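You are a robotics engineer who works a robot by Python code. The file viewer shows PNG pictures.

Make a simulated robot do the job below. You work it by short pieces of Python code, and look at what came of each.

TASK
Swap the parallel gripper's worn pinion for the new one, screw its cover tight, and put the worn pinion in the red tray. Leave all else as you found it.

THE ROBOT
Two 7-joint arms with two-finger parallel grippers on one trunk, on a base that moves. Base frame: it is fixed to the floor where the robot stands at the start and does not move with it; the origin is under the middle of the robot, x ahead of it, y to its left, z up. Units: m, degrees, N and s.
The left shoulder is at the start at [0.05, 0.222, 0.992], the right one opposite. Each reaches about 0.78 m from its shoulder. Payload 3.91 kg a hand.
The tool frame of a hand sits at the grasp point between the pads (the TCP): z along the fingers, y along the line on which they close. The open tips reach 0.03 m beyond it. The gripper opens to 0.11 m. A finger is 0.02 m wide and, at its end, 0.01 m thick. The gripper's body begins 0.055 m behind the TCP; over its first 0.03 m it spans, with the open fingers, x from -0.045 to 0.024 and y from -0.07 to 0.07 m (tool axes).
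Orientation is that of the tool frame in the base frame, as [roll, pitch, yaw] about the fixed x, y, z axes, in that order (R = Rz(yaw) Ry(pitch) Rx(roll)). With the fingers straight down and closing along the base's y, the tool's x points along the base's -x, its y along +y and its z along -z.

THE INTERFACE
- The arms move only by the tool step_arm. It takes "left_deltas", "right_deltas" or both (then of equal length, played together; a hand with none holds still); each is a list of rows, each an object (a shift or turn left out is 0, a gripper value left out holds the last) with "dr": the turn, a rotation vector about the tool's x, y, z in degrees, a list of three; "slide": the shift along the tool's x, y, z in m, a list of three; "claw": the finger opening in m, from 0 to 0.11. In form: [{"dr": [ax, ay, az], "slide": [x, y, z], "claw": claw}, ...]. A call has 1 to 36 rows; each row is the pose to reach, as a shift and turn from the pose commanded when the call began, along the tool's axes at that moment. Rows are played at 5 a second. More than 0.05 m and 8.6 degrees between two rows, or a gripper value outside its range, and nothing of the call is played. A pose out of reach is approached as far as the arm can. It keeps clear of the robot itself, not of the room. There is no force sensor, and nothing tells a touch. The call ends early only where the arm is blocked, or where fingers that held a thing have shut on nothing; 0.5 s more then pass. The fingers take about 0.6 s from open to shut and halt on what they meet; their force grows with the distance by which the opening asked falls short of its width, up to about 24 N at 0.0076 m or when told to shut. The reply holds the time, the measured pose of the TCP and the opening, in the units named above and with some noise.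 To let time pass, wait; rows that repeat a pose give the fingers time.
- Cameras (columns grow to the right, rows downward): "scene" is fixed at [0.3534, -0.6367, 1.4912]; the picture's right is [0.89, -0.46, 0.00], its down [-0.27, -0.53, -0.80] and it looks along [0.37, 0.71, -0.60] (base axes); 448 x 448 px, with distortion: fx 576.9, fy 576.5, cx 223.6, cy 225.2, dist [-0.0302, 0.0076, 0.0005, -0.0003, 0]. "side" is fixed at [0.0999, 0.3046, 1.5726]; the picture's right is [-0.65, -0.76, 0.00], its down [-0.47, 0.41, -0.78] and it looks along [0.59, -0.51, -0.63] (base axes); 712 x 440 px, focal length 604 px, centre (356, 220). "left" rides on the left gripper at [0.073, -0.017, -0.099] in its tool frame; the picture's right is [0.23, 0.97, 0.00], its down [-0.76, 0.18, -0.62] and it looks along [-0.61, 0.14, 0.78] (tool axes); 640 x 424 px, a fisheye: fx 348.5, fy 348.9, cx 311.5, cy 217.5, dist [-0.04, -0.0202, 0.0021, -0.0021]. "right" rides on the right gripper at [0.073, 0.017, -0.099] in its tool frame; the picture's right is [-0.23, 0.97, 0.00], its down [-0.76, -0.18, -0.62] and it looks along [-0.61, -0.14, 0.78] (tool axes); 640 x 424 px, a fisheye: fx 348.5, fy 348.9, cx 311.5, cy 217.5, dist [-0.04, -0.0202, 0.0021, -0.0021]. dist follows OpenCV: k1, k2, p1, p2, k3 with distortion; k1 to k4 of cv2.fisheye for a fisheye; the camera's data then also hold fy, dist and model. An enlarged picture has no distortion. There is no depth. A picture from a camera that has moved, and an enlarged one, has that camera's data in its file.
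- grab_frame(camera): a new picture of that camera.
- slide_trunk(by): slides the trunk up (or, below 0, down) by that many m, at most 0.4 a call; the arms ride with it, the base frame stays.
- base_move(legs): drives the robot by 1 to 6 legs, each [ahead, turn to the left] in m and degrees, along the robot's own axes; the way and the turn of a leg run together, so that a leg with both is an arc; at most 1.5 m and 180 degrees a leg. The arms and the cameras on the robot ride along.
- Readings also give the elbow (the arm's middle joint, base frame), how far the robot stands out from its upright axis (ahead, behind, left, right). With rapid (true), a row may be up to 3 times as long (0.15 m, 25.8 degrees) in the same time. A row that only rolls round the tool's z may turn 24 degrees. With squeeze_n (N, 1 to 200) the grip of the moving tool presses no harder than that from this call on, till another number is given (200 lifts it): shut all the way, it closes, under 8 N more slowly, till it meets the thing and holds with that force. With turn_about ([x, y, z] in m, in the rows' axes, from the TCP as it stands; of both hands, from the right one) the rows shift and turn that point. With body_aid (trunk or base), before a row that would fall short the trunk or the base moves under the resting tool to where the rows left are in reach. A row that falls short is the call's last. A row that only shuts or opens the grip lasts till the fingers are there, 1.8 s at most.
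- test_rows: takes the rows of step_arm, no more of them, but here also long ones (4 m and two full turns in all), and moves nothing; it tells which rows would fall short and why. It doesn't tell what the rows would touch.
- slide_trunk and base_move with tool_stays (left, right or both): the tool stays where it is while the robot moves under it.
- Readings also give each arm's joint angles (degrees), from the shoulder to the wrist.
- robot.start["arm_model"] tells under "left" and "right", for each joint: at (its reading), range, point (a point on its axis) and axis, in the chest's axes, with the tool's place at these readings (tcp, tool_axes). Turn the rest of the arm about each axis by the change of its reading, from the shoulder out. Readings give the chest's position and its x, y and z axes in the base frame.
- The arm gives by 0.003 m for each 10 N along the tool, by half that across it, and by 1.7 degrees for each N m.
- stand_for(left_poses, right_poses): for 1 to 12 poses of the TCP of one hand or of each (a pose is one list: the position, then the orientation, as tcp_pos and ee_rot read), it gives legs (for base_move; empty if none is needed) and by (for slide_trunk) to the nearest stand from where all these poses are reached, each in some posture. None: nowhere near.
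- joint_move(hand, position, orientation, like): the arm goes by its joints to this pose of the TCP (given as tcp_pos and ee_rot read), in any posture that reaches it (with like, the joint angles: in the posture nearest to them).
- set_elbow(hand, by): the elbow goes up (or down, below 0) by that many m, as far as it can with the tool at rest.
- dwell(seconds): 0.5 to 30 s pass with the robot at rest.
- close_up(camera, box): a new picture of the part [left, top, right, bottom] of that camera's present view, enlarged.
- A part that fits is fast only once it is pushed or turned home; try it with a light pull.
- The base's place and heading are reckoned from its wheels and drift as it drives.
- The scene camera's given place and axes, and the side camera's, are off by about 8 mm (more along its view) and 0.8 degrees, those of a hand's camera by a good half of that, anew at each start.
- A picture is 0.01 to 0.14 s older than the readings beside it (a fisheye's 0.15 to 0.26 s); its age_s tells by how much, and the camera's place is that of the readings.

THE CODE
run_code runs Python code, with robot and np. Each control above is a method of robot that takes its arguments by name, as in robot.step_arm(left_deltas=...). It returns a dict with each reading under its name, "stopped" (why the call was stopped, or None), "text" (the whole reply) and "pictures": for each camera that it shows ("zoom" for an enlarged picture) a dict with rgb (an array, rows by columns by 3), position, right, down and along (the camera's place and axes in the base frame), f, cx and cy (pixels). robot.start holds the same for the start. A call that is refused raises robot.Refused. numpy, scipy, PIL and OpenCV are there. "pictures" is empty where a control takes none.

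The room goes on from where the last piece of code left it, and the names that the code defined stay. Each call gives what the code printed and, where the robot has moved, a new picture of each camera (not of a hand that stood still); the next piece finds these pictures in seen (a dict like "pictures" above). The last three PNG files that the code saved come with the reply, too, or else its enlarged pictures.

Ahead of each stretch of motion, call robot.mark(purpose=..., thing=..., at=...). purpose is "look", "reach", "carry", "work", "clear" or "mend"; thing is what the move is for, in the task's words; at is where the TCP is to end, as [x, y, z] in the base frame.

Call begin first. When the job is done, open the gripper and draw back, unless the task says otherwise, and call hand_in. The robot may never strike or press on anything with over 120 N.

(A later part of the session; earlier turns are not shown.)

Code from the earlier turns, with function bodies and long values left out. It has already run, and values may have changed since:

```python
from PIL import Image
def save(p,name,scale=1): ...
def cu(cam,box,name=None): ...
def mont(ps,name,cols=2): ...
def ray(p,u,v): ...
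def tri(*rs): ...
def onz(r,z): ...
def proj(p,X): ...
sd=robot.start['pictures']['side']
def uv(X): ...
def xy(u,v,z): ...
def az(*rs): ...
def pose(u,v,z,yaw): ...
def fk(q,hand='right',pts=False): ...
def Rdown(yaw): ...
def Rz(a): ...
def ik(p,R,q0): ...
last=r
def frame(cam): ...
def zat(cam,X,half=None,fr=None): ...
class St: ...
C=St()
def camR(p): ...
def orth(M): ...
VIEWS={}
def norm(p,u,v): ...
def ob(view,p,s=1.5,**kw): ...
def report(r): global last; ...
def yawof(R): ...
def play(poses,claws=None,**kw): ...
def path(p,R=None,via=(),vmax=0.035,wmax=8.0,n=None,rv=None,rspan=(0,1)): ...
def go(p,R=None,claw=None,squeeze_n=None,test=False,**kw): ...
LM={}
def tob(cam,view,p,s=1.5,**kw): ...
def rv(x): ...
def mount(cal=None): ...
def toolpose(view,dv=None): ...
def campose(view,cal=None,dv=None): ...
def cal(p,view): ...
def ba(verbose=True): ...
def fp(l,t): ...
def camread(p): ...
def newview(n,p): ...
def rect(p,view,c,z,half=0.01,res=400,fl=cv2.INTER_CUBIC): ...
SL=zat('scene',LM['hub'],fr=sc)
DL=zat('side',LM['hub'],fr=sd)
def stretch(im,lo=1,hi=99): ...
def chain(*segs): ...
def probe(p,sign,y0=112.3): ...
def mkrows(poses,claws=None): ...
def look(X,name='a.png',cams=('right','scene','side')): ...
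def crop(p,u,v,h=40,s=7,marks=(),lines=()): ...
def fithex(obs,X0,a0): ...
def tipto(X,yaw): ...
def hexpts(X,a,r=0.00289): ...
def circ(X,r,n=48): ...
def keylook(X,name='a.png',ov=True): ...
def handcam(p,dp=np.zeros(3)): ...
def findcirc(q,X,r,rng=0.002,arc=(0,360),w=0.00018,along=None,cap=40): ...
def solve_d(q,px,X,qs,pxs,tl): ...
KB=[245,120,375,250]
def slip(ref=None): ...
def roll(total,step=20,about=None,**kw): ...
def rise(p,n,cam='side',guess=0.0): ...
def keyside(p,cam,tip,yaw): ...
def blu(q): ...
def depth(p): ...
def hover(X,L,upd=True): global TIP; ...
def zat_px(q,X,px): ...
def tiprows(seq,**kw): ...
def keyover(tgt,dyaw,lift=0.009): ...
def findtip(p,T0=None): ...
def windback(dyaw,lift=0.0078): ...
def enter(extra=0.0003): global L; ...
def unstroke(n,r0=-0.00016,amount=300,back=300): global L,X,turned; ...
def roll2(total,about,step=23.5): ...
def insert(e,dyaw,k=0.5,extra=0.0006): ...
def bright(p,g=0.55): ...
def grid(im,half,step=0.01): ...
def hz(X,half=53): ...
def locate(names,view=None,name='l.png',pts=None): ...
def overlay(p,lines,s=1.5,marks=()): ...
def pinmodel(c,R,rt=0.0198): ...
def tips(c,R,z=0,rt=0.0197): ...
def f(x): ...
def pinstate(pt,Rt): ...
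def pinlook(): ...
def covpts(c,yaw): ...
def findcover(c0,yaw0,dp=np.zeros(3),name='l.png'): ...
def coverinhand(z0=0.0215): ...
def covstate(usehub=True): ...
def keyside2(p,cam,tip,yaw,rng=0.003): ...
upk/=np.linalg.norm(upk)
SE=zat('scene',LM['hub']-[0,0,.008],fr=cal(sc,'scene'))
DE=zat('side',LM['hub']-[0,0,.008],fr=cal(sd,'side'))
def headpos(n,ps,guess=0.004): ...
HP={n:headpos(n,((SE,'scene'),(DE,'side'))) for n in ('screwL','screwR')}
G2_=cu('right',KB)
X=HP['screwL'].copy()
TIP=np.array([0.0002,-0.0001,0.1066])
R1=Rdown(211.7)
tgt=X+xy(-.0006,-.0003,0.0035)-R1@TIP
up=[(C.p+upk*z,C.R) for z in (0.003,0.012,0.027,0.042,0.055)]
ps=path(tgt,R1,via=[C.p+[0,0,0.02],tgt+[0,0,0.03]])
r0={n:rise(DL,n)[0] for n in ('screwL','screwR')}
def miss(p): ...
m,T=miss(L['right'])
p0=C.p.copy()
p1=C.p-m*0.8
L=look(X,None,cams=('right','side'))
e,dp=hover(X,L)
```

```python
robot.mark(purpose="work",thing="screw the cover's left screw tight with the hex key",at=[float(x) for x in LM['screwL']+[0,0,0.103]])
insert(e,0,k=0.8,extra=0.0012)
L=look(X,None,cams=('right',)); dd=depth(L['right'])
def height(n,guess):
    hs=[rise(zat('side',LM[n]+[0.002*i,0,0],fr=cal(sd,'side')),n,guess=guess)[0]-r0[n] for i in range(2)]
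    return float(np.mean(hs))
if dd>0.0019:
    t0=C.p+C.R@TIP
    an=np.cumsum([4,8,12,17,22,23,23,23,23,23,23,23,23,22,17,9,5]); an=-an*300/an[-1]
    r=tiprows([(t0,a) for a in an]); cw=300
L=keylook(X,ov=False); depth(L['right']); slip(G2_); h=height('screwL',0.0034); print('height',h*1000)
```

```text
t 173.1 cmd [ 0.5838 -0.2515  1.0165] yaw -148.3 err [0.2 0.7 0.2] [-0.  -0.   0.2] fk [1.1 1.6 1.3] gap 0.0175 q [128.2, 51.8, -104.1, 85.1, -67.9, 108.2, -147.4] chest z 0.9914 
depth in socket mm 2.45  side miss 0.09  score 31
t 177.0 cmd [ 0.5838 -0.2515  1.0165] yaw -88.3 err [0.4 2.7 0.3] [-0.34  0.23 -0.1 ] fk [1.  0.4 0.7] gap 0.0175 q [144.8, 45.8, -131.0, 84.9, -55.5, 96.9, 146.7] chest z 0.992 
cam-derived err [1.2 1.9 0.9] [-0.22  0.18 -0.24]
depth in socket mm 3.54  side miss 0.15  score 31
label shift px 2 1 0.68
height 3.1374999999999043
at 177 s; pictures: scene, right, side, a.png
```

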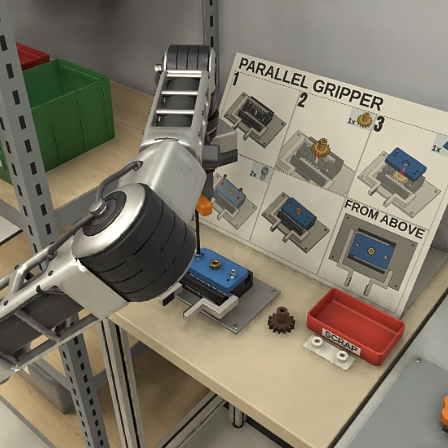

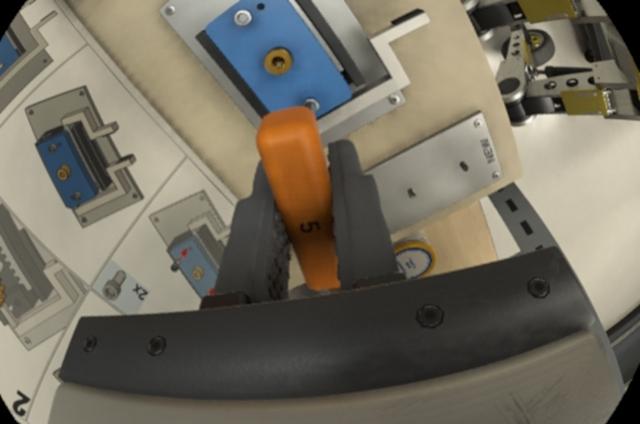

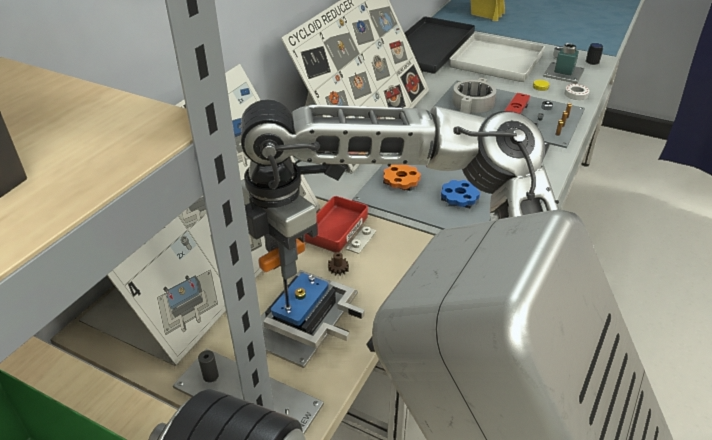

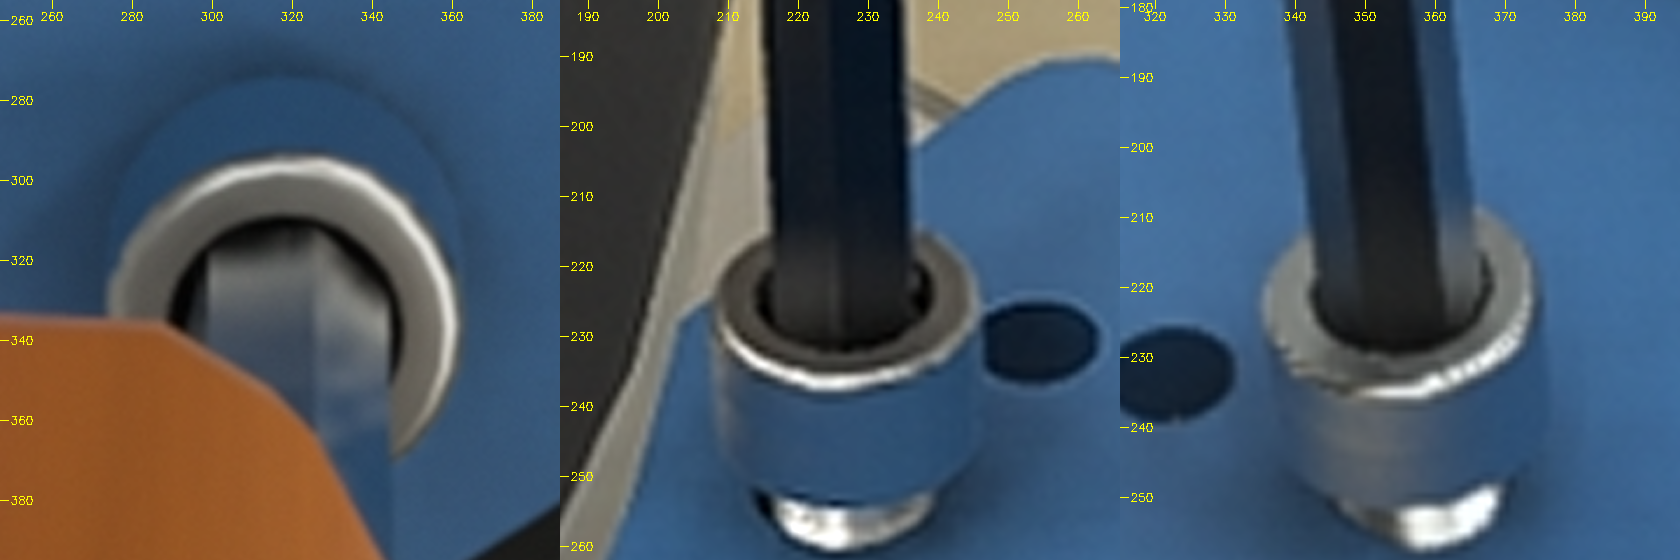

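```python
BI={'screwL':xy(.0003,-.0002,0),'screwR':xy(.0003,-.0001,0)}
def zerr():
    T,_=fk(last['right_joint angles']); pf=np.array(last['chest position'])+np.array(last['chest axes']).T@T
    return (pf[2]+last['right_tcp_pos'][2])/2-C.p[2]
def windback2(dyaw,n):
    t0=C.p+C.R@TIP; top=X[2]+0.0032; seq=[(np.r_[t0[:2],t0[2]+(top-t0[2])*f],0) for f in (0.4,0.85,1)]
    m=int(np.ceil(abs(dyaw)/23.5+2)); w=np.ones(m); w[0]=0.15;w[1]=0.7;w[-2]=0.75;w[-1]=0.33
    seq+=[(seq[-1][0],dyaw*c) for c in np.cumsum(w)/w.sum()]
    t1=X+BI[n]+[0,0,0.0011]; seq[-1]=((seq[-1][0]+t1)/2,dyaw)
    return tiprows(seq+[(t1,dyaw)]*2)
def enter2(n,extra=0.0012):
    global L
    L=look(X,None,cams=('right','side')); hover(X,L); e,dp=hover(X,L)
    if np.hypot(e[0],e[1])>0.0011: print('too far off'); return False
    insert(e,0,k=0.7,extra=extra)
    L=look(X,None,cams=('right',)); dd=depth(L['right']); print('zerr %.1f'%(zerr()*1000),'bias',uv(C.p+C.R@TIP-X)[:2]*1000)
    if dd<0.0016 or zerr()>0.0032: L=keylook(X,ov=False); return False
    b=C.p+C.R@TIP-X; b[2]=0; BI[n]=(BI[n]+b)/2
    return True
def instroke(n,amount=300):
    global X,h,cw,L
    X=LM[n]+[0,0,h]
    windback2(302.5,n)
    if not enter2(n): return False
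    roll(-amount-2.5,step=23.5,about=TIP*[0.5,0.5,1]); cw+=amount
    h2=height(n,h-amount/360000); print('CW',cw,'height %.2f'%(h2*1000)); ok=abs(h-h2-amount/360000)<0.0002; h=h2
    L=keylook(X,ov=False); return ok
for i in range(3):
    ok=instroke('screwL')
    if not ok: break
print(ok)
```

```text
t 181.1 cmd [ 0.5838 -0.2515  1.0217] yaw -145.8 err [0.8 1.1 0.4] [0.17 0.14 0.1 ] fk [ 0.7  0.4 -0.1] gap 0.0175 q [128.1, 51.6, -103.4, 84.5, -67.8, 108.8, -149.9] chest z 0.9915 
tip in tool [ -0.19   0.   106.6 ] 0.83
hover: tool shift [-0.22  0.41  0.85] tip-head [0.   0.66 1.95] res [-0.3 -0.5 -0.2 -0.9  1.2] score 32
tip in tool [ -0.19   0.   106.6 ] 0.83
hover: tool shift [-0.22  0.41  0.85] tip-head [0.   0.66 1.95] res [-0.3 -0.5 -0.2 -0.9  1.2] score 32
t 182.2 cmd [ 0.5838 -0.252   1.0157] yaw -145.8 err [0.8 0.6 2.1] [ 0.17  0.14 -0.  ] fk [0.7 0.1 1.7] gap 0.0175 q [127.6, 52.0, -103.4, 85.0, -68.1, 108.4, -149.7] chest z 0.9916 
depth in socket mm 2.47  side miss 0.11  score 31
zerr 1.9 bias [ 0.4684 -0.6277]
t 186.1 cmd [ 0.5839 -0.2521  1.0157] yaw -88.3 err [ 0.7  0.4 -0.2] [ 0.35  0.08 -0.1 ] fk [ 0.1 -0.7  0.7] gap 0.0175 q [145.5, 46.2, -131.8, 85.4, -55.2, 96.3, 146.4] chest z 0.9917 
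CW 600 height 2.36
cam-derived err [-1.5  1.1  1. ] [ 0.41  0.1  -0.15]
t 190.1 cmd [ 0.5837 -0.2518  1.0209] yaw -145.8 err [ 1.  -0.6  0.2] [-0.04  0.2   0.2 ] fk [ 1.1 -0.2  0.1] gap 0.0175 q [128.3, 51.5, -103.9, 84.4, -67.8, 108.8, -150.2] chest z 0.9916 
tip in tool [ -0.85   0.   106.6 ] 0.64
hover: tool shift [ 0.42 -0.21 -0.19] tip-head [ 0.98 -0.64  0.9 ] res [ 0.1  0.1  0.   0.2 -0.3] score 32
tip in tool [ -0.92   0.   106.6 ] 0.72
hover: tool shift [ 0.37 -0.21 -0.08] tip-head [ 1.01 -0.63  1.02] res [ 0.   0.   0.   0.1 -0.1] score 32
too far off
False
at 190 s; pictures: scene, right, side, a.png, h.png
```

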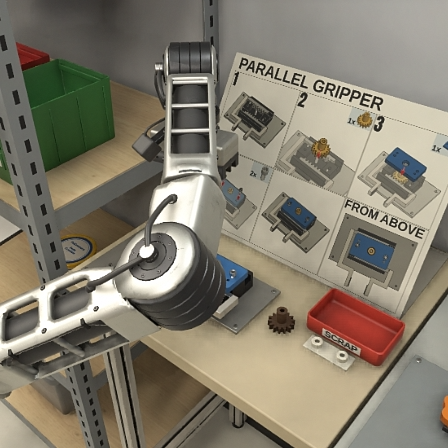

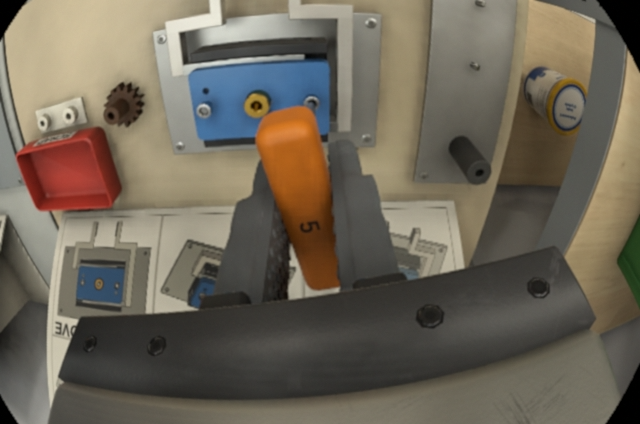

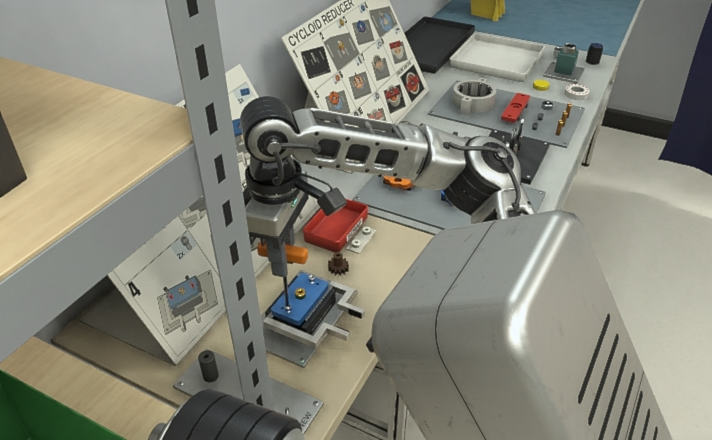

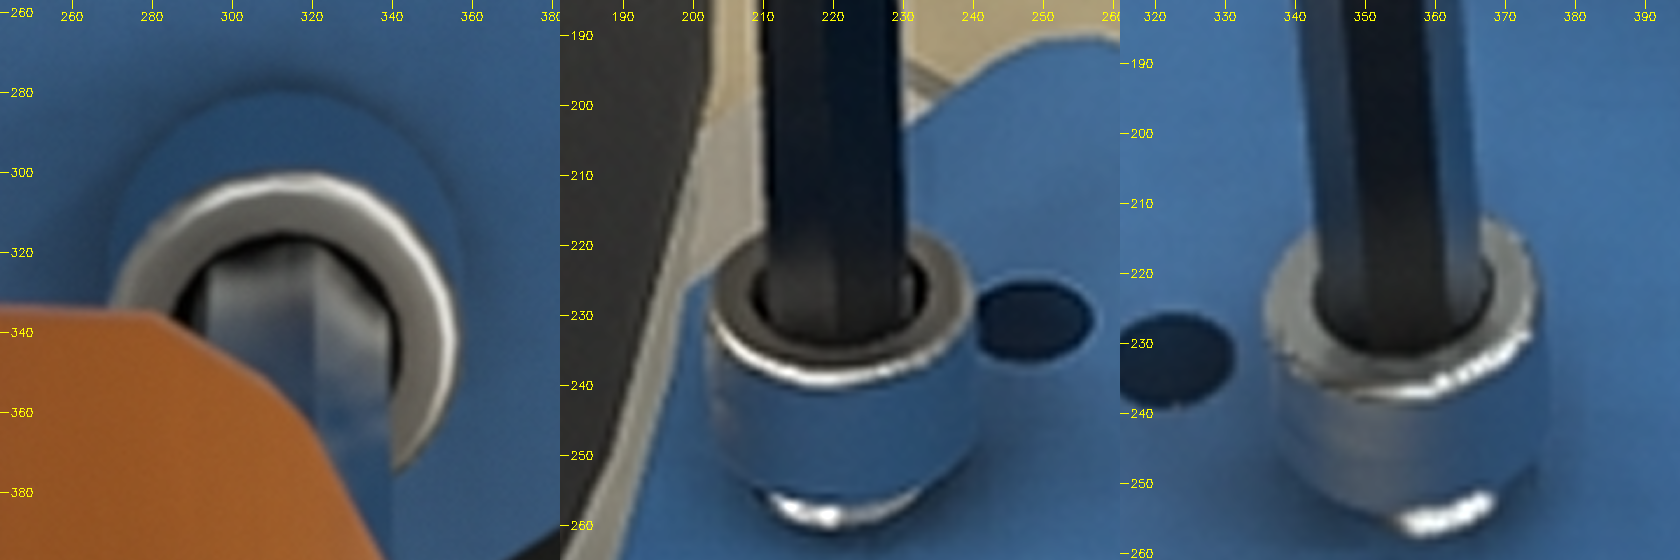

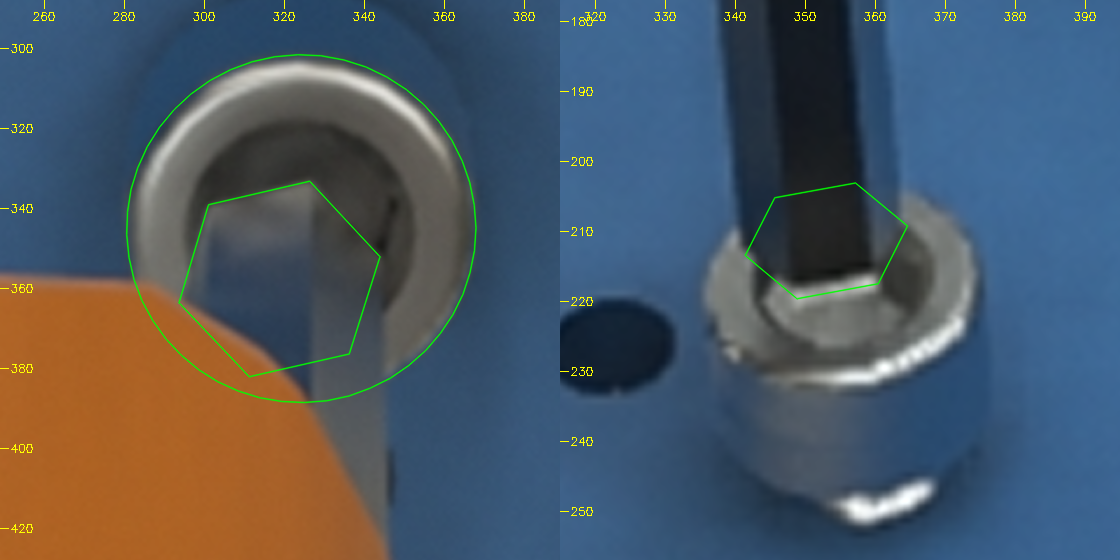

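```python
def enter2(n,extra=0.0012):
    global L
    L=look(X,None,cams=('right','side')); hover(X,L); e,dp=hover(X,L)
    if np.hypot(e[0],e[1])>0.0018: print('too far off'); return False
    insert(e,0,k=0.75,extra=extra)
    L=look(X,None,cams=('right',)); dd=depth(L['right']); print('zerr %.1f'%(zerr()*1000),'bias',uv(C.p+C.R@TIP-X)[:2]*1000)
    if dd<0.0012 or zerr()>0.0032: L=keylook(X,ov=False); return False
    b=C.p+C.R@TIP-X; b[2]=0; BI[n]=(BI[n]+b)/2
    return True
def turnin(n,amount=300):
    global h,cw,L
    roll(-amount-2.5,step=23.5,about=TIP*[0.5,0.5,1]); cw+=amount
    h2=height(n,h-amount/360000); print('CW',cw,'height %.2f'%(h2*1000)); ok=abs(h-h2-amount/360000)<0.0002; h=h2
    L=keylook(X,ov=False); return ok
def instroke(n,amount=300):
    global X
    X=LM[n]+[0,0,h]; windback2(302.5,n)
    return enter2(n) and turnin(n,amount)
ok=enter2('screwL') and turnin('screwL') and instroke('screwL')
print(ok)
```

```text
tip in tool [ -0.92   0.04 106.6 ] 0.73
hover: tool shift [ 0.36 -0.21 -0.04] tip-head [ 0.98 -0.59  1.06] res [ 0.   0.   0.   0.  -0.1] score 32
tip in tool [ -0.92   0.04 106.6 ] 0.73
hover: tool shift [ 0.36 -0.21 -0.04] tip-head [ 0.98 -0.59  1.06] res [ 0.   0.   0.   0.  -0.1] score 32
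t 191.5 cmd [ 0.583  -0.2513  1.0149] yaw -145.8 err [0.5 0.7 1.2] [-0.12  0.08  0.  ] fk [ 0.6 -0.1  1.5] gap 0.0175 q [127.9, 52.0, -103.9, 85.4, -68.0, 108.2, -149.6] chest z 0.9917 
depth in socket mm 2.61  side miss 0.08  score 30
zerr 1.4 bias [0.3587 0.2206]
t 195.3 cmd [ 0.5833 -0.2517  1.0149] yaw -88.3 err [0.1 0.4 1.4] [0.26 0.12 0.1 ] fk [ 0.5 -0.3  0.4] gap 0.0175 q [144.4, 46.7, -130.1, 85.5, -56.1, 97.0, 146.9] chest z 0.9916 
CW 900 height 1.41
cam-derived err [ 0.3 -1.   1.6] [ 0.22  0.14 -0.09]
t 199.4 cmd [ 0.583  -0.2517  1.0199] yaw -145.8 err [ 2.1  0.9 -0.4] [0.17 0.14 0.4 ] fk [ 1.5 -0.2 -0.5] gap 0.0175 q [127.2, 52.0, -102.5, 84.9, -68.4, 108.9, -149.8] chest z 0.9924 
tip in tool [ -1.2   -0.21 106.6 ] 0.63
hover: tool shift [ 0.65 -0.2   0.7 ] tip-head [ 1.11 -0.01  1.8 ] res [-0.3 -0.4 -0.1 -0.8  1. ] score 32
tip in tool [ -1.24  -0.21 106.6 ] 0.66
hover: tool shift [ 0.62 -0.2   0.78] tip-head [ 1.11 -0.    1.88] res [-0.3 -0.5 -0.2 -0.8  1.1] score 32
t 201.0 cmd [ 0.5822 -0.2517  1.0139] yaw -145.8 err [1.5 0.4 2.5] [0.06 0.22 0.1 ] fk [1.2 0.  1.4] gap 0.0175 q [126.8, 52.3, -102.5, 85.7, -68.7, 108.6, -149.3] chest z 0.9924 
depth in socket mm 2.43  side miss 0.03  score 29
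zerr 2.0 bias [-0.104  -0.2667]
t 204.9 cmd [ 0.5825 -0.2522  1.0139] yaw -88.3 err [0.5 0.2 1.6] [ 0.15 -0.16 -0.2 ] fk [ 0.8 -0.2  0.5] gap 0.0175 q [144.3, 47.3, -129.5, 86.2, -56.8, 96.9, 147.6] chest z 0.9916 
CW 1200 height 0.62
cam-derived err [1.3 0.7 2.8] [ 0.24 -0.21 -0.39]
True
at 205 s; pictures: scene, right, side, h.png, a.png
```

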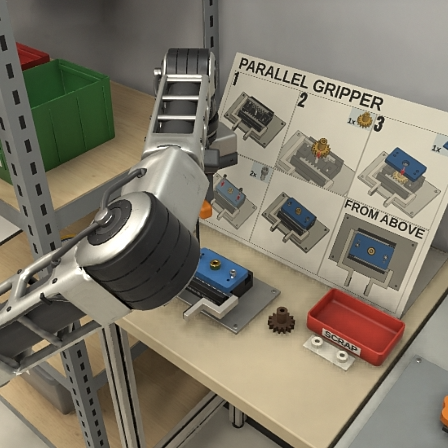

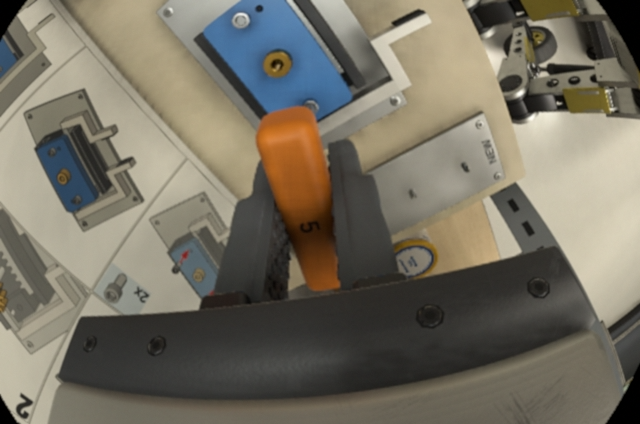

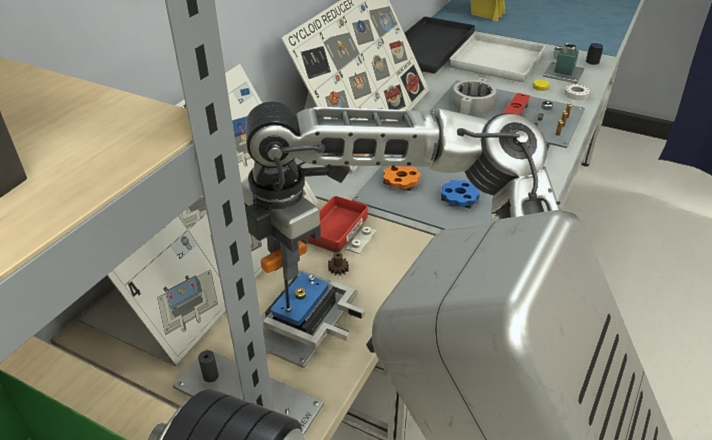

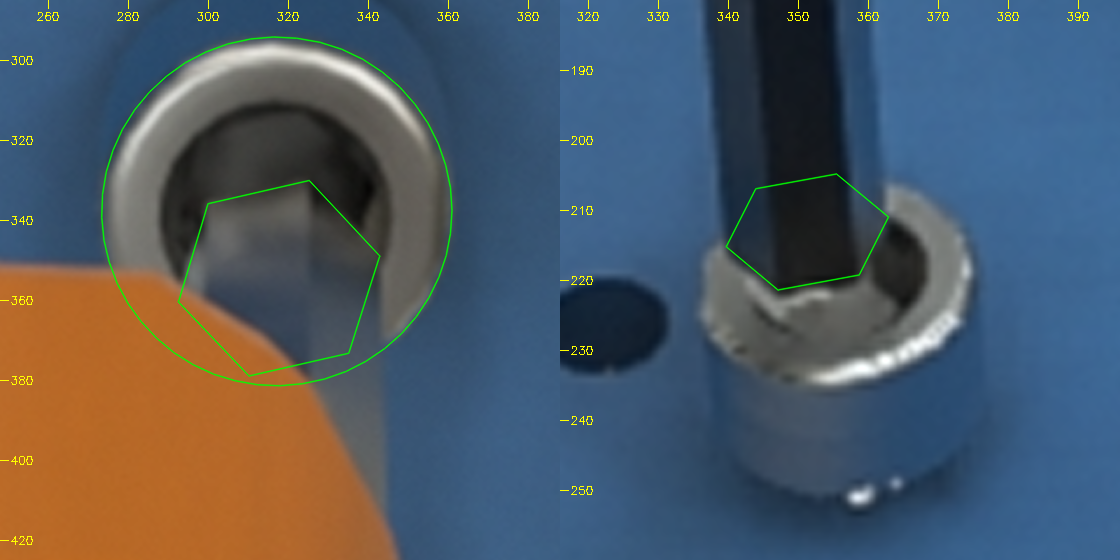

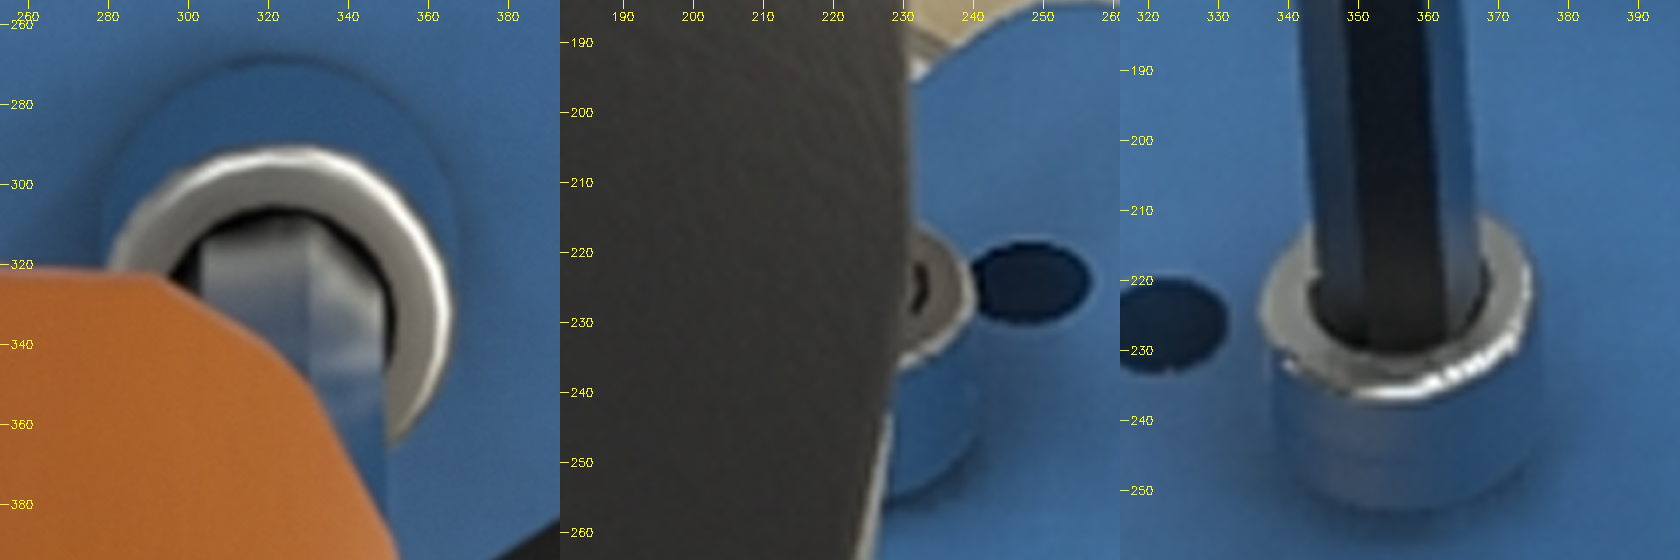

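```python
hL=h; yawL=yawof(C.R)
p=hz(HP['screwR']); q=handcam(p); c,s=findcirc(blu(q),HP['screwR'],0.0049,rng=0.003); VIEWS['tmp']=(C.p.copy(),q['toolR'])
Image.fromarray(stretch(rect(p,'tmp',uv(c),c[2],half=0.007,res=500))).save('b.png')
X=HP['screwR'].copy(); X[2]=LM['screwR'][2]+0.004; BI['screwR']=xy(0.0001,-0.0001,0)
TIP=TIP+[-0.0003,0,0]
robot.mark(purpose="carry",thing="hex key to the cover's right screw",at=[float(x) for x in X+[0,0,0.109]])
r=keyover(X+BI['screwR']+[0,0,0.003],212.8-yawL,lift=0.0105)
L=look(X,None,cams=('right','side')); hover(X,L); e,dp=hover(X,L)
```

```text
t 209.8 cmd [ 0.5827 -0.3195  1.0244] yaw -147.2 err [ 1.1 -0.8 -0.2] [ 0.02 -0.1  -0.1 ] fk [2.2 0.2 0.5] gap 0.0175 q [131.3, 58.3, -106.4, 81.6, -71.5, 111.7, -158.4] chest z 0.9917 
tip in tool [ -1.29  -0.31 106.6 ] 0.93
hover: tool shift [-0.36  0.17  0.34] tip-head [-0.13 -0.15  3.34] res [-0.1 -0.2 -0.1 -0.3  0.5] score 31
tip in tool [ -1.22  -0.35 106.6 ] 0.95
hover: tool shift [-0.3   0.17  0.18] tip-head [-0.13 -0.19  3.19] res [-0.1 -0.1 -0.  -0.2  0.3] score 31
at 210 s; pictures: scene, right, side, b.png, h.png
```

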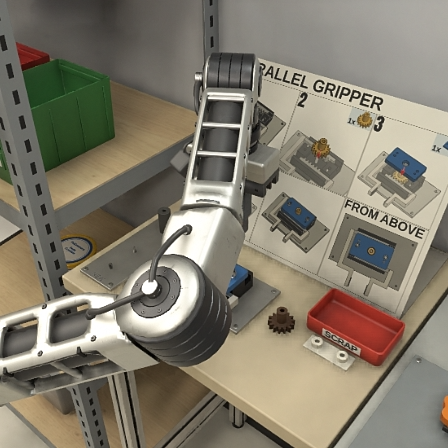

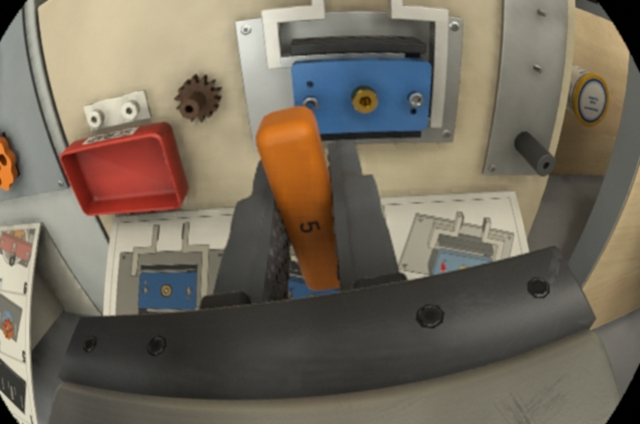

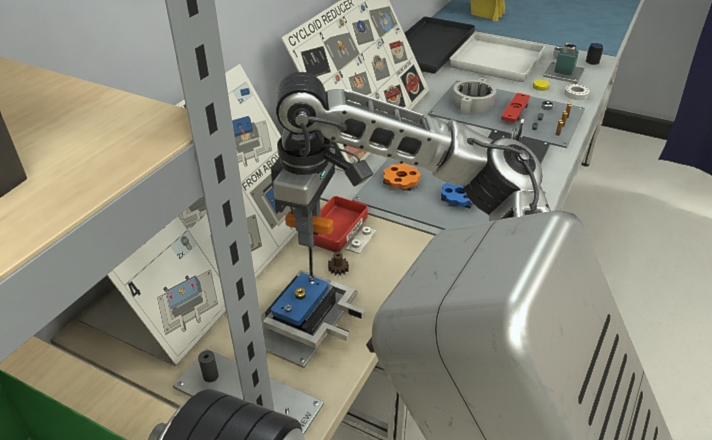

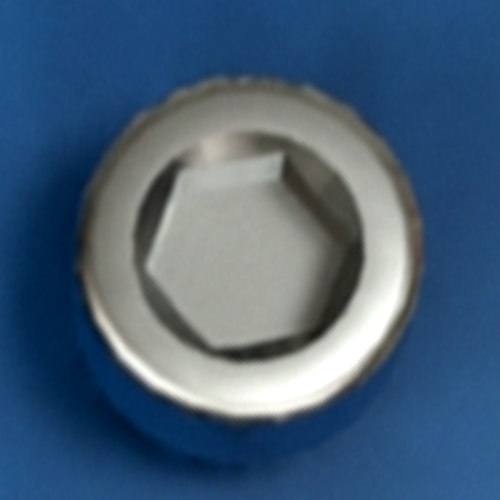

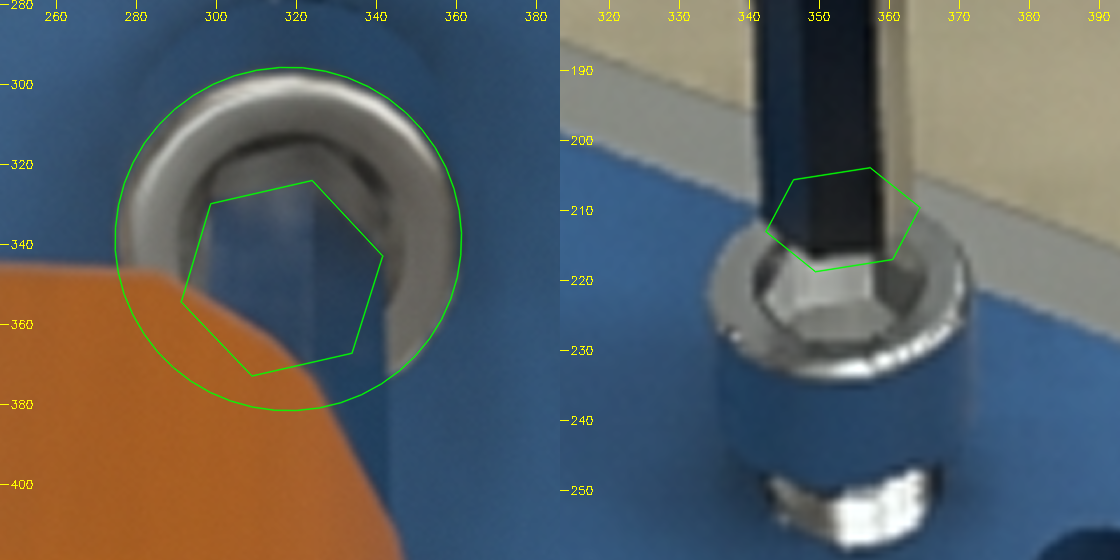

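```python
robot.mark(purpose="work",thing="screw the cover's right screw tight with the hex key",at=[float(x) for x in LM['screwR']+[0,0,0.103]])
n='screwR'; ok=enter2(n)
if ok:
    t0=C.p+C.R@TIP
    an=np.cumsum([4,8,12,17,22,23,23,23,23,23,23,23,23,22,17,9,5]); an=-an*302/an[-1]
    r=tiprows([(t0,a) for a in an]); cw=300; h=height(n,0.0034); print('height',h*1000); ok=h<0.0035
    for i in range(3):
        if not ok: break
        ok=instroke(n)
print(ok)
```

```text
tip in tool [ -1.22  -0.35 106.6 ] 0.94
hover: tool shift [-0.3   0.17  0.18] tip-head [-0.13 -0.19  3.19] res [-0.1 -0.1 -0.  -0.2  0.3] score 31
tip in tool [ -1.22  -0.35 106.6 ] 0.94
hover: tool shift [-0.3   0.17  0.18] tip-head [-0.13 -0.19  3.19] res [-0.1 -0.1 -0.  -0.2  0.3] score 31
t 211.0 cmd [ 0.5828 -0.3193  1.0165] yaw -147.2 err [ 1.1 -0.1  1.4] [-0.04 -0.31 -0.3 ] fk [1.3 0.5 2.2] gap 0.0175 q [130.7, 59.0, -106.4, 82.8, -71.8, 110.9, -157.8] chest z 0.9919 
depth in socket mm 1.97  side miss 0.06  score 30
zerr 1.8 bias [-0.0888 -0.1519]
t 214.8 cmd [ 0.5833 -0.3205  1.0165] yaw -89.2 err [-0.   0.3  1. ] [ 0.07  0.19 -0.  ] fk [1.7 0.  0.5] gap 0.0175 q [145.2, 54.4, -129.9, 82.3, -62.2, 102.3, 139.7] chest z 0.9924 
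height 3.049999999999997
t 218.9 cmd [ 0.5829 -0.3192  1.0215] yaw -146.7 err [ 0.4  1.7 -0.6] [ 0.04 -0.2   0.3 ] fk [ 0.8  1.1 -1.3] gap 0.0175 q [130.9, 58.7, -106.3, 82.4, -71.7, 111.3, -158.8] chest z 0.9909 
tip in tool [ -1.78  -0.17 106.6 ] 0.6
hover: tool shift [-0.4  -0.07  1.11] tip-head [ 0.58 -0.    2.22] res [-0.4 -0.6 -0.2 -1.1  1.6] score 31
tip in tool [ -1.82  -0.14 106.6 ] 0.66
hover: tool shift [-0.43 -0.07  1.19] tip-head [0.58 0.04 2.3 ] res [-0.5 -0.7 -0.2 -1.2  1.7] score 31
t 220.4 cmd [ 0.5824 -0.3192  1.0155] yaw -146.7 err [0.  0.4 1.9] [-0.35 -0.27 -0.  ] fk [0.5 1.9 1.1] gap 0.0175 q [130.6, 58.9, -106.4, 83.2, -72.0, 111.0, -158.1] chest z 0.991 
depth in socket mm 2.79  side miss 0.68  score 28
zerr 1.5 bias [0.1138 0.1693]
t 224.3 cmd [ 0.5829 -0.32    1.0155] yaw -89.2 err [1.1 0.6 0.4] [-0.24  0.2  -0.2 ] fk [ 1.7  1.4 -0.3] gap 0.0175 q [145.3, 54.1, -130.2, 82.4, -62.2, 102.2, 139.9] chest z 0.991 
CW 600 height 2.13
cam-derived err [2.2 0.8 0.1] [-0.31  0.22 -0.15]
t 228.4 cmd [ 0.5824 -0.3194  1.0206] yaw -146.7 err [ 1.5 -0.8  0.7] [0.2  0.04 0.2 ] fk [ 1.9 -0.2 -0.3] gap 0.0175 q [131.3, 58.5, -107.0, 81.9, -71.2, 111.2, -159.1] chest z 0.9906 
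tip in tool [ -1.68  -0.21 106.6 ] 0.85
hover: tool shift [0.13 0.14 0.93] tip-head [0.28 0.62 2.04] res [-0.4 -0.5 -0.2 -1.   1.3] score 31
tip in tool [ -1.68  -0.21 106.6 ] 0.86
hover: tool shift [0.13 0.14 0.93] tip-head [0.28 0.62 2.04] res [-0.4 -0.5 -0.2 -1.   1.3] score 31
t 229.6 cmd [ 0.5822 -0.3199  1.0146] yaw -146.7 err [-0.5  0.4  2.5] [ 0.14 -0.18  0.  ] fk [ 1.2 -0.1  1.3] gap 0.0175 q [131.0, 59.2, -107.0, 83.0, -71.6, 110.6, -158.5] chest z 0.9907 
depth in socket mm 2.88  side miss 0.11  score 29
zerr 1.9 bias [-0.2775 -0.5373]
t 233.4 cmd [ 0.5826 -0.3205  1.0146] yaw -89.2 err [0.9 0.8 1.8] [-0.04 -0.09 -0.3 ] fk [0.  0.3 1.6] gap 0.0175 q [144.5, 55.2, -128.5, 83.0, -63.1, 102.5, 140.7] chest z 0.9931 
CW 900 height 1.37
cam-derived err [2.3 1.4 0.5] [-0.09 -0.1  -0.36]
t 237.5 cmd [ 0.5823 -0.3196  1.0199] yaw -146.7 err [ 1.2  0.9 -0.1] [0.16 0.24 0.3 ] fk [ 1.  -0.  -1.9] gap 0.0175 q [129.1, 58.9, -104.0, 82.3, -72.5, 112.2, -158.7] chest z 0.9902 
tip in tool [ -1.68  -0.49 106.6 ] 0.84
hover: tool shift [-0.24  0.64  0.89] tip-head [-0.54  0.06  1.98] res [-0.3 -0.5 -0.2 -0.9  1.3] score 29
tip in tool [ -1.68  -0.52 106.6 ] 0.85
hover: tool shift [-0.24  0.64  0.89] tip-head [-0.54  0.03  1.98] res [-0.3 -0.5 -0.2 -0.9  1.3] score 29
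t 238.7 cmd [ 0.5827 -0.3196  1.0139] yaw -146.7 err [0.7 1.4 1. ] [-0.  -0.   0.1] fk [ 0.2 -0.1  1. ] gap 0.0175 q [128.8, 59.3, -104.0, 82.9, -72.7, 111.8, -158.3] chest z 0.9903 
depth in socket mm 2.48  side miss 0.03  score 29
zerr 1.0 bias [ 0.3562 -0.5875]
t 242.4 cmd [ 0.5831 -0.3204  1.0139] yaw -89.2 err [1.6 0.7 0.7] [-0.07 -0.19  0.  ] fk [0.7 0.5 0.6] gap 0.0175 q [145.7, 54.6, -130.5, 83.0, -62.3, 101.7, 140.0] chest z 0.9912 
CW 1200 height 0.47
cam-derived err [-0.   0.3  0.5] [ 0.03 -0.11 -0.07]
True
at 242 s; pictures: scene, right, side, h.png, a.png
```

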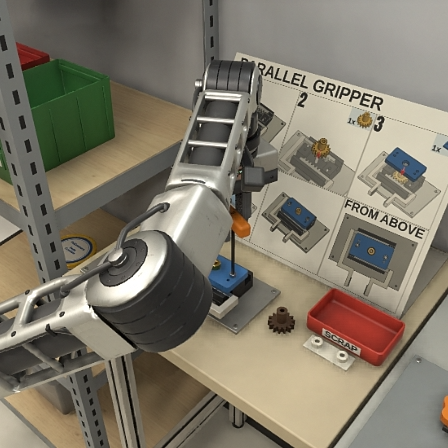

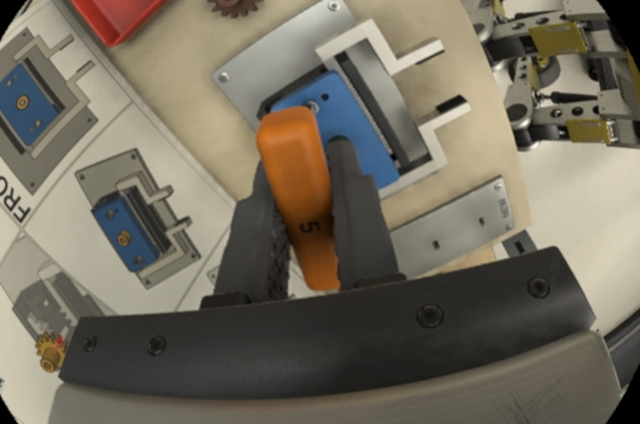

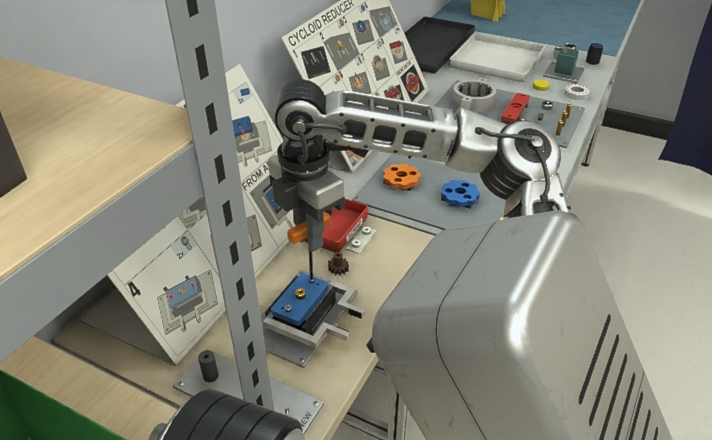

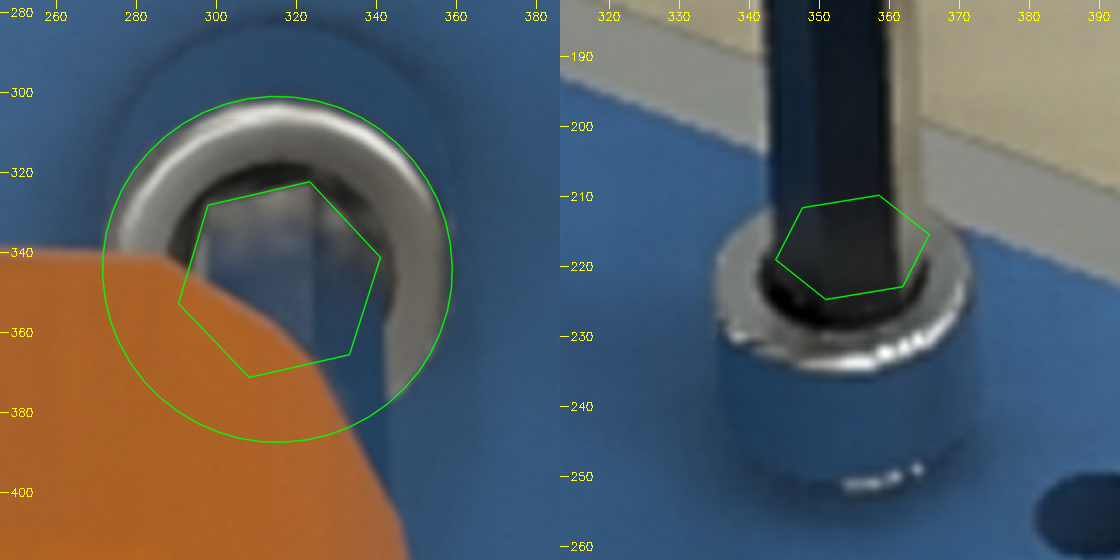

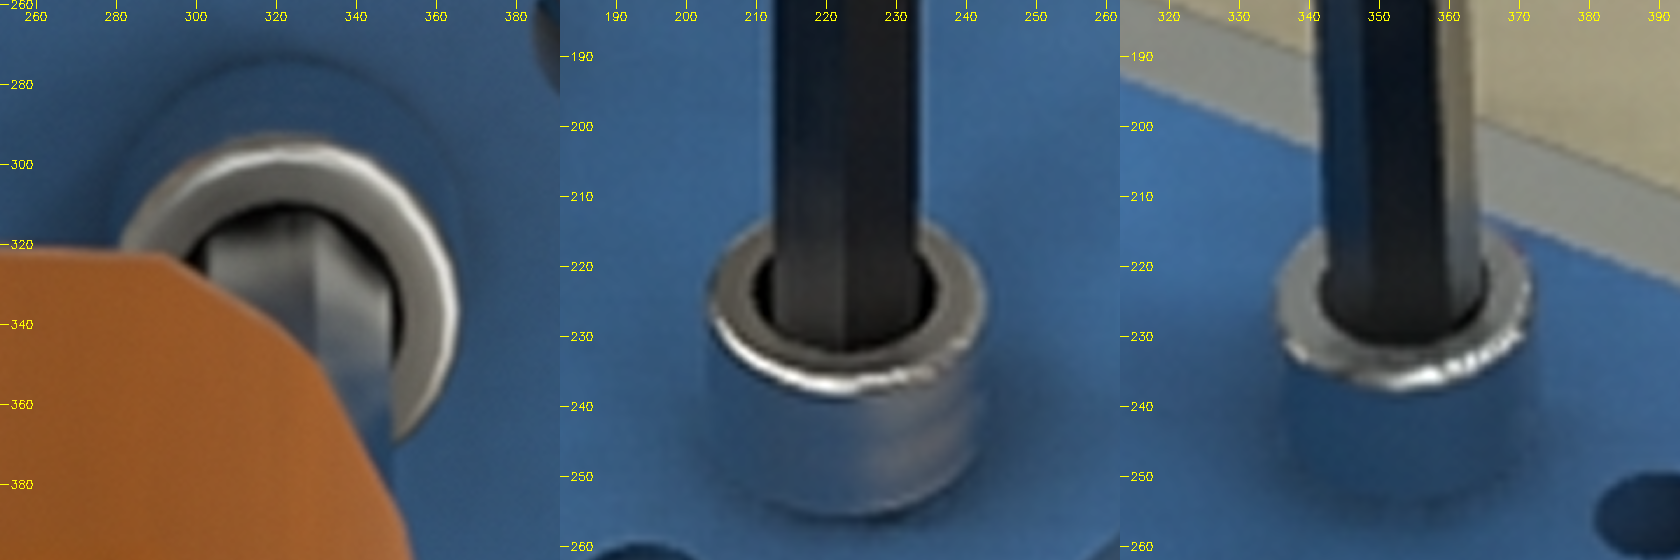

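```python
def handle():
    g=cu('right',KB); im=np.asarray(g['rgb']).astype(float)
    m=(im[...,0]>1.35*im[...,1])&(im[...,0]>2.0*im[...,2])
    xs=[(np.nonzero(m[y])[0].min()+np.nonzero(m[y])[0].max())/2 for y in range(60,140) if m[y].sum()>150]
    q=cal(g,'tool'); P_=onz(ray(q,np.median(xs),100),-0.005); return np.degrees(P_[1]/0.03)
def feel():
    a=handle(); print('   yaw %.1f lag %.2f gap %.4f handle %.2f'%(yawof(C.R),C.log[-1][3][2],last['right_finger_gap'],a-a0)); return a-a0
n='screwR'; h=0.0006; X=LM[n]+[0,0,h]; windback2(302.5,n); a0=handle(); print(a0)
ok=enter2(n)
if ok:
    AB=TIP*[0.7,0.7,1]; roll(-195,step=23.5,about=AB); tot=195
    while abs(feel())<0.6 and last['right_finger_gap']<0.0178 and tot<290:
        roll(-10,step=8,about=AB); tot+=10
    print('tot',tot,'height',height(n,0)*1000)
    L=keylook(X,ov=False)
```

```text
t 246.5 cmd [ 0.5825 -0.3194  1.0191] yaw -146.7 err [ 1.  -0.2 -0.1] [-0.24  0.16  0.  ] fk [ 1.3  0.9 -0.3] gap 0.0175 q [130.3, 58.6, -105.9, 82.3, -71.9, 111.6, -158.6] chest z 0.9913 
0.6209633465019473
tip in tool [ -1.64  -0.45 106.6 ] 0.77
hover: tool shift [-0.14  0.89  0.9 ] tip-head [-0.26 -0.05  2.  ] res [-0.3 -0.5 -0.2 -0.9  1.3] score 30
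tip in tool [ -1.64  -0.45 106.6 ] 0.77
hover: tool shift [-0.14  0.89  0.9 ] tip-head [-0.26 -0.05  2.  ] res [-0.3 -0.5 -0.2 -0.9  1.3] score 30
t 247.7 cmd [ 0.5827 -0.3194  1.0131] yaw -146.7 err [0.1 0.9 1.2] [-0.22  0.06 -0.1 ] fk [0.7 0.8 1. ] gap 0.0175 q [129.9, 59.1, -106.0, 83.1, -72.1, 111.0, -158.2] chest z 0.9914 
depth in socket mm 2.65  side miss 0.04  score 29
zerr 1.1 bias [ 0.2695 -0.3236]
t 250.4 cmd [ 0.585  -0.3199  1.0131] yaw 18.3 err [ 0.6 -0.1  1.3] [-0.19  0.11 -0.1 ] fk [1.8 0.8 0.4] gap 0.0175 q [139.7, 56.6, -121.3, 82.6, -66.2, 105.2, 34.2] chest z 0.9915 
   yaw 18.3 lag -0.10 gap 0.0175 handle -0.16
t 251.2 cmd [ 0.5849 -0.3201  1.0131] yaw 8.3 err [0.5 0.  1.2] [-0.22 -0.05 -0.2 ] fk [1.6 1.2 0.2] gap 0.0175 q [140.0, 56.5, -121.8, 82.7, -66.0, 105.0, 44.2] chest z 0.9915 
   yaw 8.3 lag -0.20 gap 0.0175 handle 0.00
t 252.0 cmd [ 0.5848 -0.3202  1.0131] yaw -1.7 err [0.3 0.  1.2] [-0.04 -0.09  0.1 ] fk [1.1 1.3 1.6] gap 0.0175 q [141.6, 56.0, -124.2, 82.7, -65.0, 104.1, 53.6] chest z 0.9923 
   yaw -1.7 lag 0.10 gap 0.0175 handle 0.05
t 252.7 cmd [ 0.5847 -0.3204  1.0131] yaw -11.7 err [0.1 0.5 1.6] [-0.08  0.06 -0.1 ] fk [1.2 1.5 1.5] gap 0.0175 q [142.0, 55.9, -124.8, 82.8, -64.8, 103.8, 63.6] chest z 0.9923 
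   yaw -11.7 lag -0.10 gap 0.0175 handle 0.05
t 253.4 cmd [ 0.5845 -0.3205  1.0131] yaw -21.7 err [0.1 0.4 1.5] [-0.07 -0.07 -0.1 ] fk [1.  1.  1.2] gap 0.0175 q [142.4, 55.9, -125.4, 82.9, -64.6, 103.6, 73.5] chest z 0.9923 
   yaw -21.7 lag -0.10 gap 0.0175 handle 0.05
t 254.2 cmd [ 0.5843 -0.3206  1.0131] yaw -31.7 err [-0.   0.4  1.5] [-0.02 -0.14 -0.2 ] fk [1.2 0.9 2.1] gap 0.0175 q [142.9, 55.9, -125.9, 83.0, -64.4, 103.3, 83.6] chest z 0.9923 
   yaw -31.7 lag -0.20 gap 0.0175 handle 0.00
t 254.9 cmd [ 0.5841 -0.3206  1.0131] yaw -41.7 err [0.1 1.5 1.1] [-0.09 -0.27  0.2 ] fk [0.8 1.4 1.8] gap 0.0175 q [144.7, 55.1, -128.8, 83.2, -63.2, 102.2, 92.7] chest z 0.9921 
   yaw -41.7 lag 0.20 gap 0.0175 handle 0.05
t 255.7 cmd [ 0.5839 -0.3207  1.0131] yaw -51.7 err [0.8 0.7 1.5] [0.07 0.12 0.4 ] fk [1.4 1.1 1.1] gap 0.0175 q [144.8, 54.8, -129.5, 82.7, -62.6, 102.1, 102.0] chest z 0.9921 
   yaw -51.7 lag 0.40 gap 0.0175 handle 0.05
t 256.4 cmd [ 0.5837 -0.3207  1.0131] yaw -61.7 err [1.8 1.7 0.4] [-0.42  0.15  0.3 ] fk [1.7 2.4 1.6] gap 0.0175 q [145.2, 54.2, -130.2, 82.8, -62.4, 101.9, 112.2] chest z 0.9921 
   yaw -61.7 lag 0.30 gap 0.0175 handle -0.16
t 257.1 cmd [ 0.5835 -0.3206  1.0131] yaw -71.7 err [1.6 1.7 0.4] [-0.2   0.01  0.6 ] fk [1.7 2.1 1.8] gap 0.0175 q [144.2, 55.0, -128.3, 83.1, -63.4, 102.5, 122.4] chest z 0.9927 
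   yaw -71.7 lag 0.60 gap 0.0175 handle -0.38
t 257.8 cmd [ 0.5833 -0.3205  1.0131] yaw -81.7 err [1.8 2.9 0.2] [-0.26 -0.25  0.8 ] fk [1.6 2.  1.7] gap 0.0176 q [144.8, 55.1, -129.0, 83.4, -63.1, 102.0, 132.1] chest z 0.9927 
   yaw -81.7 lag 0.80 gap 0.0176 handle -0.65
tot 295 height -0.19999999999997797
cam-derived err [0.6 2.5 2.1] [-0.17 -0.37  0.83]
at 258 s; pictures: scene, right, side, h.png, a.png
```

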